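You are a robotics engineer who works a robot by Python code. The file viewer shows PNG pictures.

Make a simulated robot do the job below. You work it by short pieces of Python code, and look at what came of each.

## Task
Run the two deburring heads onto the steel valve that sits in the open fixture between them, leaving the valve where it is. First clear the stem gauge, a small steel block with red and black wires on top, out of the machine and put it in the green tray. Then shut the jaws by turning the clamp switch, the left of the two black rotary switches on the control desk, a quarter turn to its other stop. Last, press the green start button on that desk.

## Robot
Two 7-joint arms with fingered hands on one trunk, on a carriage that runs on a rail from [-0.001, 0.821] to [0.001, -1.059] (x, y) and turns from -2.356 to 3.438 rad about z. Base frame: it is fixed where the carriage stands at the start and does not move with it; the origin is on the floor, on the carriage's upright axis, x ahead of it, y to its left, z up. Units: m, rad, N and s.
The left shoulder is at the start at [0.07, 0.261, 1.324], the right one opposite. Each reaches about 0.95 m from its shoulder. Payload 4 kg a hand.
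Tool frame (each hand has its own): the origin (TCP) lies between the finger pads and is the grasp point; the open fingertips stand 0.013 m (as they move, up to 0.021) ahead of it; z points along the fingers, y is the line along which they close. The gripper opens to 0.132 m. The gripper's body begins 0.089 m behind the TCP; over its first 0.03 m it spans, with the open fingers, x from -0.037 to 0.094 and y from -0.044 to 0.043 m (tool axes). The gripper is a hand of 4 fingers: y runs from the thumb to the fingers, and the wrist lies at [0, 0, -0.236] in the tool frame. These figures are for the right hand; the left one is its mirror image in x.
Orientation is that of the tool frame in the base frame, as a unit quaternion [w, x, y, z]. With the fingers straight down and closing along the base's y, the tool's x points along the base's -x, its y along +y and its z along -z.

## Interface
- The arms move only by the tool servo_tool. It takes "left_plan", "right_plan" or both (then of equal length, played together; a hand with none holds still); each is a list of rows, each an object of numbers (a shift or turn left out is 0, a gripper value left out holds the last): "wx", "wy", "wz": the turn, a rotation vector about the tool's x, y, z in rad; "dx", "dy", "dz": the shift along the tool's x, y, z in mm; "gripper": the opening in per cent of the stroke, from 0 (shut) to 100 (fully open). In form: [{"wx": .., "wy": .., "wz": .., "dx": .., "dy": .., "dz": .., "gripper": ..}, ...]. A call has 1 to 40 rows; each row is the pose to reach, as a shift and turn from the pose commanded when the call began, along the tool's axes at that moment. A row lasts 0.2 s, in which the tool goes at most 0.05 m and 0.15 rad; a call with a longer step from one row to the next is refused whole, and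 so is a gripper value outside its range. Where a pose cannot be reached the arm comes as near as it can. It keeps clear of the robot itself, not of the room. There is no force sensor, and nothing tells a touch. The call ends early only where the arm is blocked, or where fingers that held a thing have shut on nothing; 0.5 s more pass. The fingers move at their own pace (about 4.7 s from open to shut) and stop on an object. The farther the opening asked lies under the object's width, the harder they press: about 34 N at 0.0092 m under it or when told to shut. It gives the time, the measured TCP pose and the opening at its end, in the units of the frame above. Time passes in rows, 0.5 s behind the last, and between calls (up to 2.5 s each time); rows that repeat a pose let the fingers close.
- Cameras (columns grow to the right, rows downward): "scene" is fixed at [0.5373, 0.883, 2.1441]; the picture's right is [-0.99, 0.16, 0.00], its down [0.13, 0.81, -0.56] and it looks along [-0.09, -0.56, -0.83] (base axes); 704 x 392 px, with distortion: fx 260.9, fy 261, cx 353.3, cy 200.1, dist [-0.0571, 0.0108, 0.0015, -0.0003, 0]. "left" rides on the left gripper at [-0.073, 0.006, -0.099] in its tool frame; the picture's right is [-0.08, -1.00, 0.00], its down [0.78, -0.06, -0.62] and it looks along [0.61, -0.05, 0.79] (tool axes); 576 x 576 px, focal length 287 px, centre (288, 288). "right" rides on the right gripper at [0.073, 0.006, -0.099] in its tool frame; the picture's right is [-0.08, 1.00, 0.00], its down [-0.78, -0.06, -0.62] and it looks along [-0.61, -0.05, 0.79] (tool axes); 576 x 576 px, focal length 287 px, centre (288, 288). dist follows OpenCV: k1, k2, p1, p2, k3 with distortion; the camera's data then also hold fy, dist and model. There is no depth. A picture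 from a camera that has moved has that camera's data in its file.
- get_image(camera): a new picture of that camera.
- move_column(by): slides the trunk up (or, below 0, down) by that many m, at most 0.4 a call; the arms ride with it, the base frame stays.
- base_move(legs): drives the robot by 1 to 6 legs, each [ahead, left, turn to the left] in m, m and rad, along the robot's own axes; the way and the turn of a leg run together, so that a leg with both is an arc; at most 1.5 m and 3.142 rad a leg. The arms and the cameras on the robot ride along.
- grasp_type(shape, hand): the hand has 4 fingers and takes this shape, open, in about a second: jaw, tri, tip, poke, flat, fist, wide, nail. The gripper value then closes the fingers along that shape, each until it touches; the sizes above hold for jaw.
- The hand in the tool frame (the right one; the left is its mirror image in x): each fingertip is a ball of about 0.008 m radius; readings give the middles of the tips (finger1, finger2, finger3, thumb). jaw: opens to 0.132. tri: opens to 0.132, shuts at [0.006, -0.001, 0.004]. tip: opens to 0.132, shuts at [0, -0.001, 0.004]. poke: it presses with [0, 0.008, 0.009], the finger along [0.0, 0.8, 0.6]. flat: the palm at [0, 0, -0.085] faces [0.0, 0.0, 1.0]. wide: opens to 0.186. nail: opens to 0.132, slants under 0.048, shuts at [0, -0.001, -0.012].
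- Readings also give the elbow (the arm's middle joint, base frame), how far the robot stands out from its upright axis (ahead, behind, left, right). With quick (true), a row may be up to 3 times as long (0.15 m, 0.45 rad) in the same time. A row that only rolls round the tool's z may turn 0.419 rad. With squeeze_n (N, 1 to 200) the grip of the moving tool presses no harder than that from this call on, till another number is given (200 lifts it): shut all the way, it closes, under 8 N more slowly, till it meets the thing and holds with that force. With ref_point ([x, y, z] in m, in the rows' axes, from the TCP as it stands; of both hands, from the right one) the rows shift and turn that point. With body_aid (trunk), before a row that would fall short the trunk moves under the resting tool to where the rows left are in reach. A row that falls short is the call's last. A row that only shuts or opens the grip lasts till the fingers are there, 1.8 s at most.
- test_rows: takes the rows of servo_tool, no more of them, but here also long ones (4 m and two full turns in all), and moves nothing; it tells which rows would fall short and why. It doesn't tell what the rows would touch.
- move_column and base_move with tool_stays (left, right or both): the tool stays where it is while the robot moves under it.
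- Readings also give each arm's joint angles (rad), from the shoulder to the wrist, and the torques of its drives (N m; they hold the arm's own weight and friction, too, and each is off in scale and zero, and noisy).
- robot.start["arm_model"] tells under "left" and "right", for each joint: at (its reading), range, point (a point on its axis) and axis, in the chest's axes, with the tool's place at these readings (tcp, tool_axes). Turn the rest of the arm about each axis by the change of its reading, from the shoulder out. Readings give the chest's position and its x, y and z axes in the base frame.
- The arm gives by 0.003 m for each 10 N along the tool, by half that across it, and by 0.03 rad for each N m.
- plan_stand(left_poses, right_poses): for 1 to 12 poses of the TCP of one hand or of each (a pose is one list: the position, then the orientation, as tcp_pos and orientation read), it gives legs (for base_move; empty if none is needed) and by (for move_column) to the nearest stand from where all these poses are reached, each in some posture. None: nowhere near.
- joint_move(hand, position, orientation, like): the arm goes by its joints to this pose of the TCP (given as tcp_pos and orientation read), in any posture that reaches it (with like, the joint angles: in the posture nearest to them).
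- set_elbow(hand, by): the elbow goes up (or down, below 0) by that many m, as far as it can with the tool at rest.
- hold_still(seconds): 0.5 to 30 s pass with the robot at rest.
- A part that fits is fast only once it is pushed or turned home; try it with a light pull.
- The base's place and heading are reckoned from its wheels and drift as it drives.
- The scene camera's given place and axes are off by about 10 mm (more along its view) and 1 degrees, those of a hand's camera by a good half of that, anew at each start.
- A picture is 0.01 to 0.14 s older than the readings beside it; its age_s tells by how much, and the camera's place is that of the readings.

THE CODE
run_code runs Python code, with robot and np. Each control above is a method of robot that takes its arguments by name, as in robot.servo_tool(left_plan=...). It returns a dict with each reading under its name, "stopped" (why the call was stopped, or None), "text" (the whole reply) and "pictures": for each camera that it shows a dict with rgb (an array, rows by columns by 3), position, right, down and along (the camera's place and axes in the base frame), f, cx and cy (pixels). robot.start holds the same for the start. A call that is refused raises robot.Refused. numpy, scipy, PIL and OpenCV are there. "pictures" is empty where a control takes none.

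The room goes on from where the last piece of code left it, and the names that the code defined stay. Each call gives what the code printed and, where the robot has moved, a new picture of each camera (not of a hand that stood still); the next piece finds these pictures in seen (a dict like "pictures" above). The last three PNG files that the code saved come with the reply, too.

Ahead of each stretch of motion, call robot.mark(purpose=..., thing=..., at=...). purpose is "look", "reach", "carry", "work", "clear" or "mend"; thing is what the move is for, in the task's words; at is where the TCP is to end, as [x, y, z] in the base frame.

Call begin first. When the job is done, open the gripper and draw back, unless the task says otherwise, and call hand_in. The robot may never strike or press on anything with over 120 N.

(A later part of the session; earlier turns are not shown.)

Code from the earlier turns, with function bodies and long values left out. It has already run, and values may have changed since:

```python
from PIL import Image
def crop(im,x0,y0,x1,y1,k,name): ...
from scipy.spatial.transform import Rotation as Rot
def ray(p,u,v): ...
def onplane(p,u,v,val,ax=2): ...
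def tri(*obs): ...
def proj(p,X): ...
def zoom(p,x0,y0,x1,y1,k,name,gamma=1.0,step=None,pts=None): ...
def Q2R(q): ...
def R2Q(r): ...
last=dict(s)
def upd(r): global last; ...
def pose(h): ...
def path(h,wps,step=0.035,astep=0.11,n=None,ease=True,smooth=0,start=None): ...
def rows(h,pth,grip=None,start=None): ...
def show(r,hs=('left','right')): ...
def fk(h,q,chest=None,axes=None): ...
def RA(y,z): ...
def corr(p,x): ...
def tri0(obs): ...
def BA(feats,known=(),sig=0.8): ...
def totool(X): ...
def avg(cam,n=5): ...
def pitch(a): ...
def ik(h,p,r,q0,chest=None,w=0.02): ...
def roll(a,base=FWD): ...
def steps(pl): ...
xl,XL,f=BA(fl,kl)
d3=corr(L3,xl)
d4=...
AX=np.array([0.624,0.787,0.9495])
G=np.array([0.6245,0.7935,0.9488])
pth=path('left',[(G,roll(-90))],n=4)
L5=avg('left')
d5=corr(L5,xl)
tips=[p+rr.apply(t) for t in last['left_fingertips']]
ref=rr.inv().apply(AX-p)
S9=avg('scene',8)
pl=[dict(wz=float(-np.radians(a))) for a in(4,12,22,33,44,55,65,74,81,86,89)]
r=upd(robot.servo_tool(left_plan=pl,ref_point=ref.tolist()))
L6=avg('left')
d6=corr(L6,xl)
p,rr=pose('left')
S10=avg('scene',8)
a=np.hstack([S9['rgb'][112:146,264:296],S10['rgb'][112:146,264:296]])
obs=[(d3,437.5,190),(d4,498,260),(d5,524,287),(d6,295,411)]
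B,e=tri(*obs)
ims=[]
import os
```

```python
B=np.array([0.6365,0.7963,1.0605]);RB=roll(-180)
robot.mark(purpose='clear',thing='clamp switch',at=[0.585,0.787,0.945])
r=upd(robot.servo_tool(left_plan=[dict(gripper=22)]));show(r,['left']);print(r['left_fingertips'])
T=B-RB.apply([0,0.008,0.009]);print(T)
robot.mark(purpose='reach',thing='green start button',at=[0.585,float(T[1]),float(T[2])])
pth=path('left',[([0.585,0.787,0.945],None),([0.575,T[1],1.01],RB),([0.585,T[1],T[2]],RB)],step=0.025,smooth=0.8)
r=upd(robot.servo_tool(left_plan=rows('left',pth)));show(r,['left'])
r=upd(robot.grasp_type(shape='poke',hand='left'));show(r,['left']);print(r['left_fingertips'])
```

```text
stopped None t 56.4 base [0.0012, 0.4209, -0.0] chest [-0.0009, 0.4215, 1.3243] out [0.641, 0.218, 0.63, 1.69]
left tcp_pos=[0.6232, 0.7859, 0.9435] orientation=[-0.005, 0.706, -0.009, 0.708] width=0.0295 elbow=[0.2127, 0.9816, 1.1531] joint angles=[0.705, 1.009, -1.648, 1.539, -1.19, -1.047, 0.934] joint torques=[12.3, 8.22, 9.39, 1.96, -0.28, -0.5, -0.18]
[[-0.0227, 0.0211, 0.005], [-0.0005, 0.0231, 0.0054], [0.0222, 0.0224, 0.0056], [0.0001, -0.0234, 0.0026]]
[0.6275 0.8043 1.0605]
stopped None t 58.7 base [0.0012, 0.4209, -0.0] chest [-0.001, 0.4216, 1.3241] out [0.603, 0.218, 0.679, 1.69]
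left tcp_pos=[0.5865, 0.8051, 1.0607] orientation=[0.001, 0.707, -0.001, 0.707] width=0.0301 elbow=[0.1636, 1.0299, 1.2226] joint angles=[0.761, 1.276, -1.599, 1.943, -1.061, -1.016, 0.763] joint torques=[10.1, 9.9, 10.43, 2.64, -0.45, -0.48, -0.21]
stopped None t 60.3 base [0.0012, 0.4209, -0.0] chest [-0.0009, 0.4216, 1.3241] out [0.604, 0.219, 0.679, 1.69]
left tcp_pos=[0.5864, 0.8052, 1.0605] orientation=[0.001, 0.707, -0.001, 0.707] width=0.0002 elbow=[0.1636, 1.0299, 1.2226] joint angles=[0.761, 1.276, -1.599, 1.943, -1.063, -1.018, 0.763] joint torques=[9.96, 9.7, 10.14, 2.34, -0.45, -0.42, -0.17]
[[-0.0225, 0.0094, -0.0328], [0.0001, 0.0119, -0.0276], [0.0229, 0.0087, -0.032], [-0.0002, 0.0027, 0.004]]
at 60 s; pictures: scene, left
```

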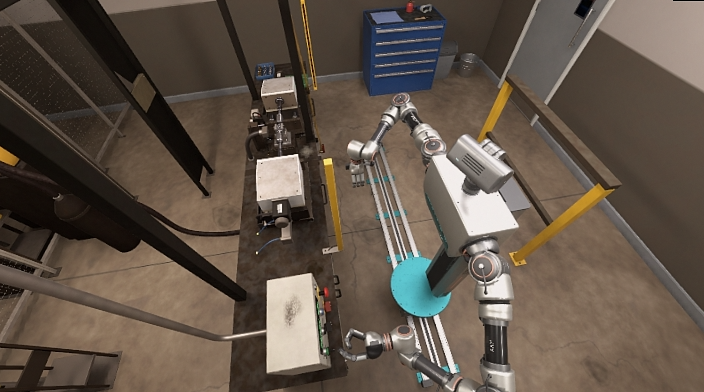

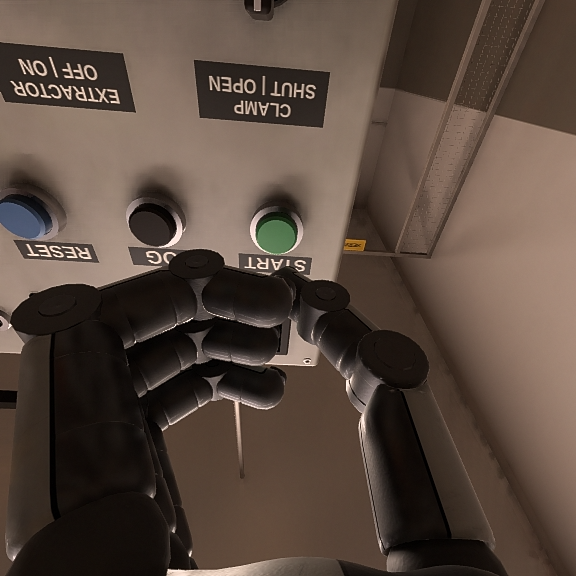

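```python
L7=seen['left'];d7=corr(L7,xl)
print(proj(d7,B),tri(*obs,(d7,276,235)))
robot.mark(purpose='work',thing='green start button',at=[0.632,0.7995,1.0605])
pth=[(np.array([x,y,1.0605]),RB) for x,y in[(0.595,0.803),(0.608,0.8),(0.618,0.7995),(0.624,0.7995),(0.629,0.7995),(0.632,0.7995)]]
r=upd(robot.servo_tool(left_plan=rows('left',pth)));show(r,['left']);print(r['left_fingertips'])
L8=avg('left',2);zoom(L8,190,210,400,460,4,'a.png',0.55)
```

```text
[275.86641328 236.34439515] (array([0.6374, 0.7962, 1.0603]), [0.0001, 0.001, 0.0008, 0.0008, 0.0002])
stopped None t 61.8 base [0.0012, 0.4209, -0.0] chest [-0.0032, 0.4223, 1.3238] out [0.643, 0.218, 0.667, 1.69]
left tcp_pos=[0.6251, 0.8014, 1.0599] orientation=[-0.003, 0.707, 0.002, 0.707] width=0.0002 elbow=[0.1878, 1.0168, 1.2036] joint angles=[0.794, 1.196, -1.56, 1.845, -1.009, -0.96, 0.735] joint torques=[14.84, 5.78, 14.52, 2.03, -0.49, 0.14, -0.16]
[[-0.0226, 0.0109, -0.0333], [-0.0005, 0.0121, -0.033], [0.0229, 0.0111, -0.0331], [-0.0006, 0.0014, 0.0029]]
at 62 s; pictures: scene, left, a.png
```

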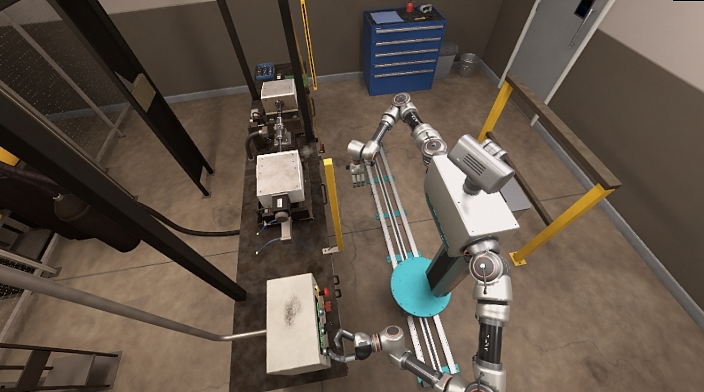

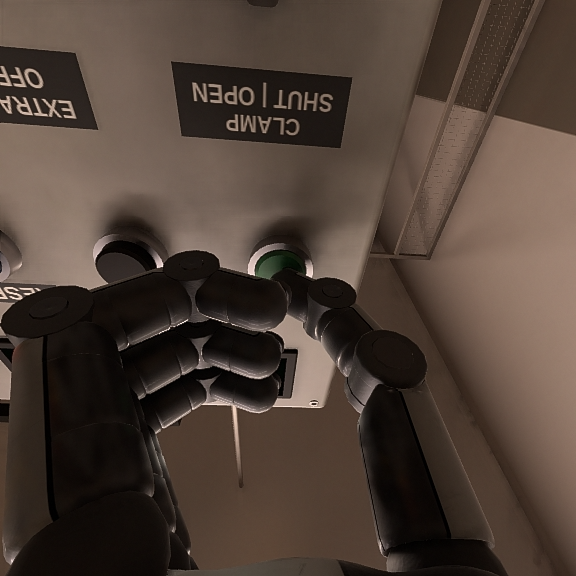

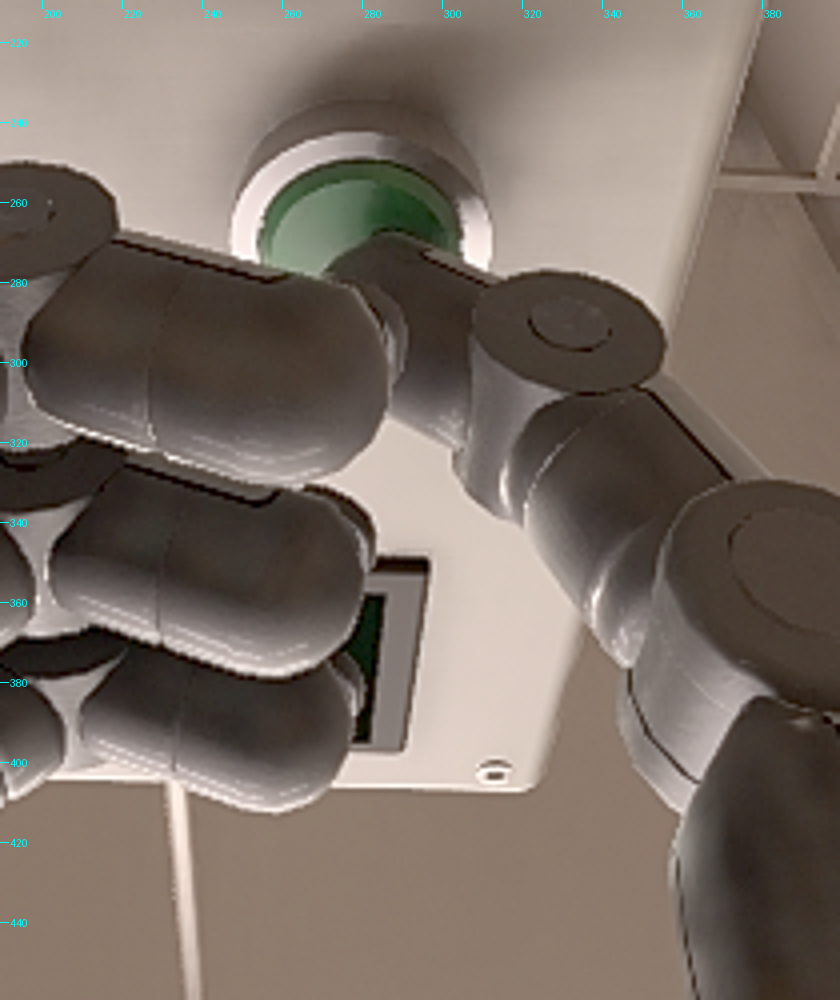

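```python
S11=seen['scene']
robot.mark(purpose='clear',thing='green start button',at=[0.48,0.80,1.06])
r=upd(robot.servo_tool(left_plan=rows('left',path('left',[([0.48,0.80,1.06],RB)],n=6))));show(r,['left'])
r=upd(robot.grasp_type(shape='jaw',hand='left'));show(r)
S12=avg('scene',8)
a=np.hstack([q['rgb'][70:215,245:310] for q in (S10,S11,S12)])
Image.fromarray((255*(a/255.)**.7).astype(np.uint8)).resize((a.shape[1]*7,a.shape[0]*7),Image.BICUBIC).save('a.png')
```

```text
stopped None t 63.8 base [0.0012, 0.4209, -0.0] chest [-0.0008, 0.4206, 1.3218] out [0.504, 0.218, 0.695, 1.69]
left tcp_pos=[0.4859, 0.7979, 1.0599] orientation=[0.001, 0.709, 0.0, 0.706] width=0.0002 elbow=[0.1182, 1.043, 1.2479] joint angles=[0.641, 1.403, -1.691, 2.149, -1.189, -1.201, 0.763] joint torques=[5.96, 11.36, 7.56, 3.61, -0.8, -0.48, -0.14]
stopped None t 64.7 base [0.0012, 0.4209, -0.0] chest [-0.001, 0.4207, 1.3218] out [0.505, 0.218, 0.695, 1.69]
left tcp_pos=[0.4854, 0.7981, 1.0601] orientation=[0.001, 0.709, 0.0, 0.706] width=0.1309 elbow=[0.1182, 1.043, 1.2479] joint angles=[0.641, 1.405, -1.691, 2.149, -1.189, -1.203, 0.763] joint torques=[6.45, 11.04, 7.55, 3.34, -0.72, -0.41, -0.15]
right tcp_pos=[0.3815, -0.022, 0.9975] orientation=[0.001, -0.007, 1.0, 0.0] width=0.0605 elbow=[0.1049, -0.2127, 1.311] joint angles=[1.281, 1.559, -1.609, 2.417, 1.318, -1.356, -0.696] joint torques=[5.07, 5.26, 5.46, 1.43, -1.16, 0.11, -0.06]
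at 65 s; pictures: scene, left, a.png
```

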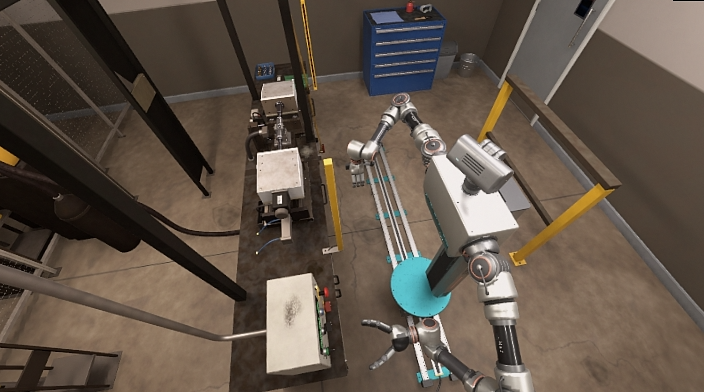

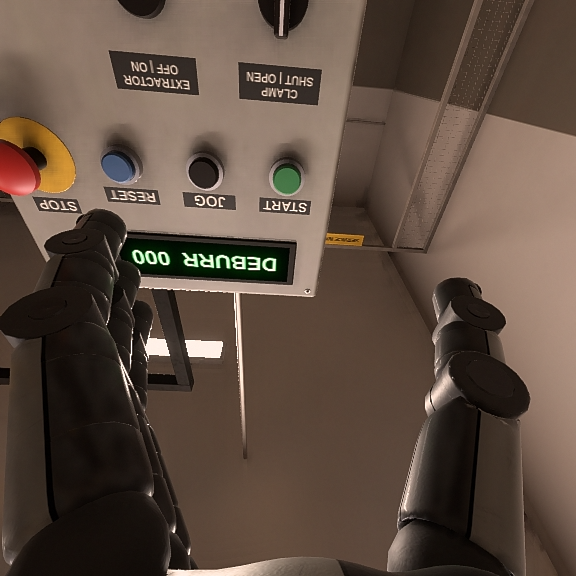

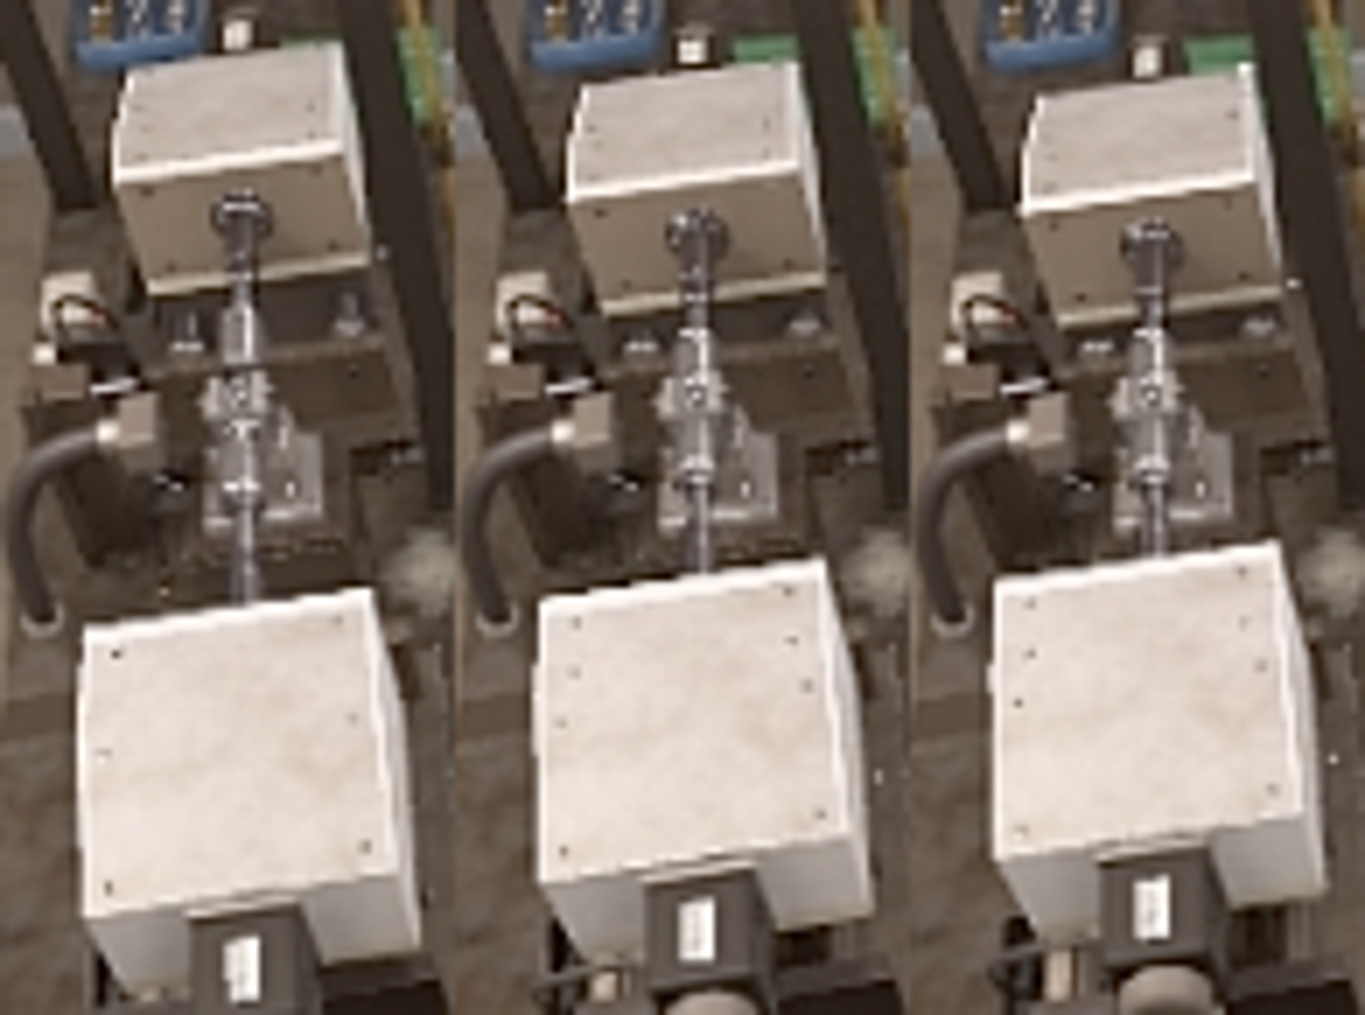

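```python
r=upd(robot.hold_still(seconds=2))
S13=avg('scene',6);L9=avg('left',2)
a=np.hstack([q['rgb'][70:215,245:310] for q in (S12,S13)])
Image.fromarray((255*(a/255.)**.7).astype(np.uint8)).resize((a.shape[1]*6,a.shape[0]*6),Image.BICUBIC).save('a.png')
Image.fromarray(L9['rgb'][:320,:400]).rotate(180).resize((800,640)).save('b.png')
```

```text
at 69 s; pictures: scene, a.png, b.png
```

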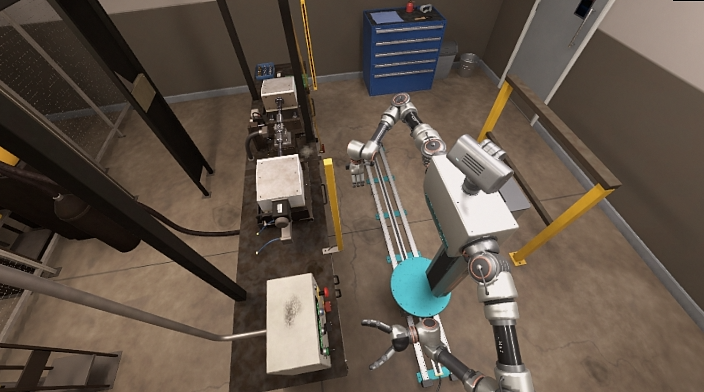

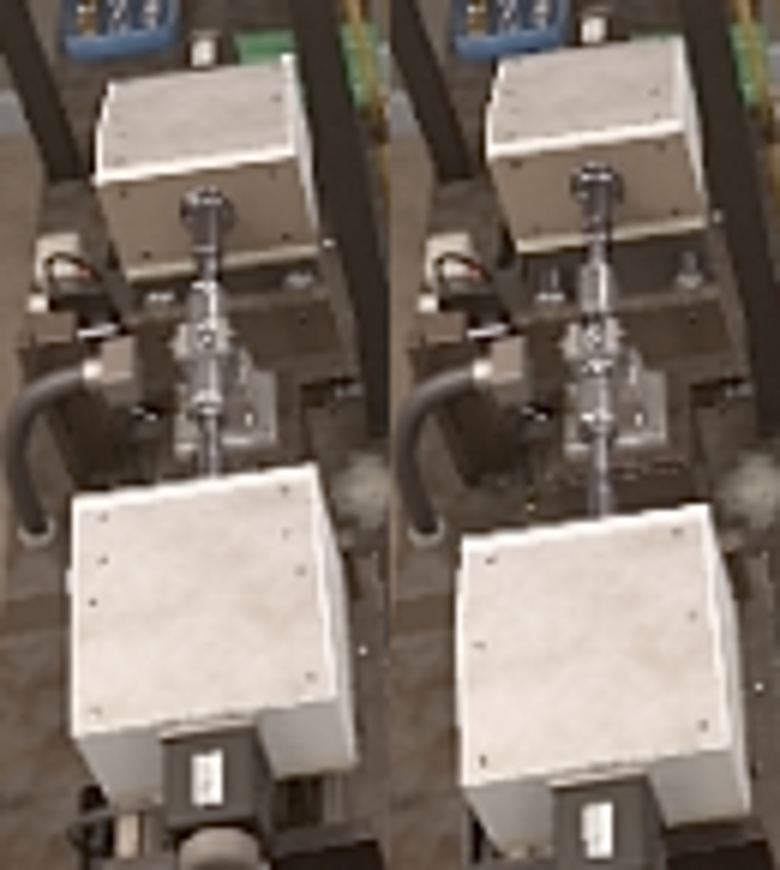

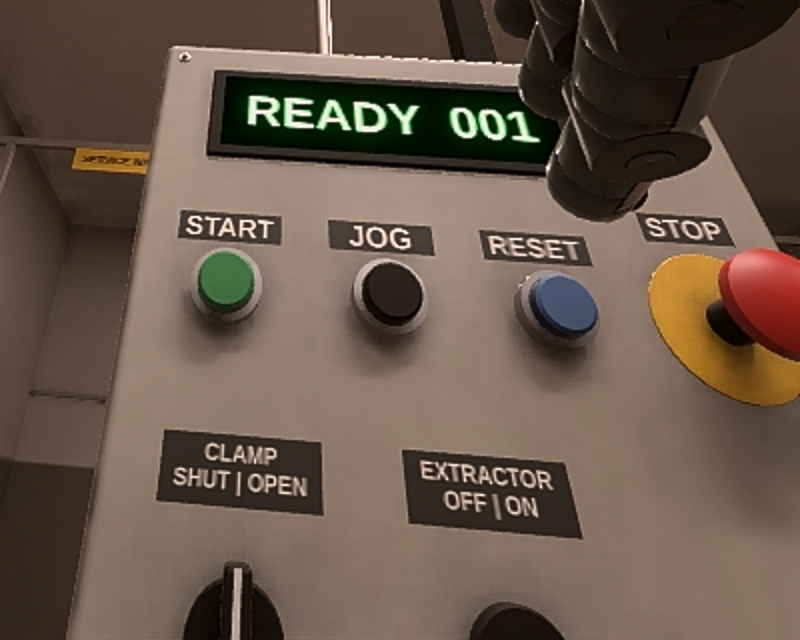

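Request:
hand_in()

```text
Handed in.
```

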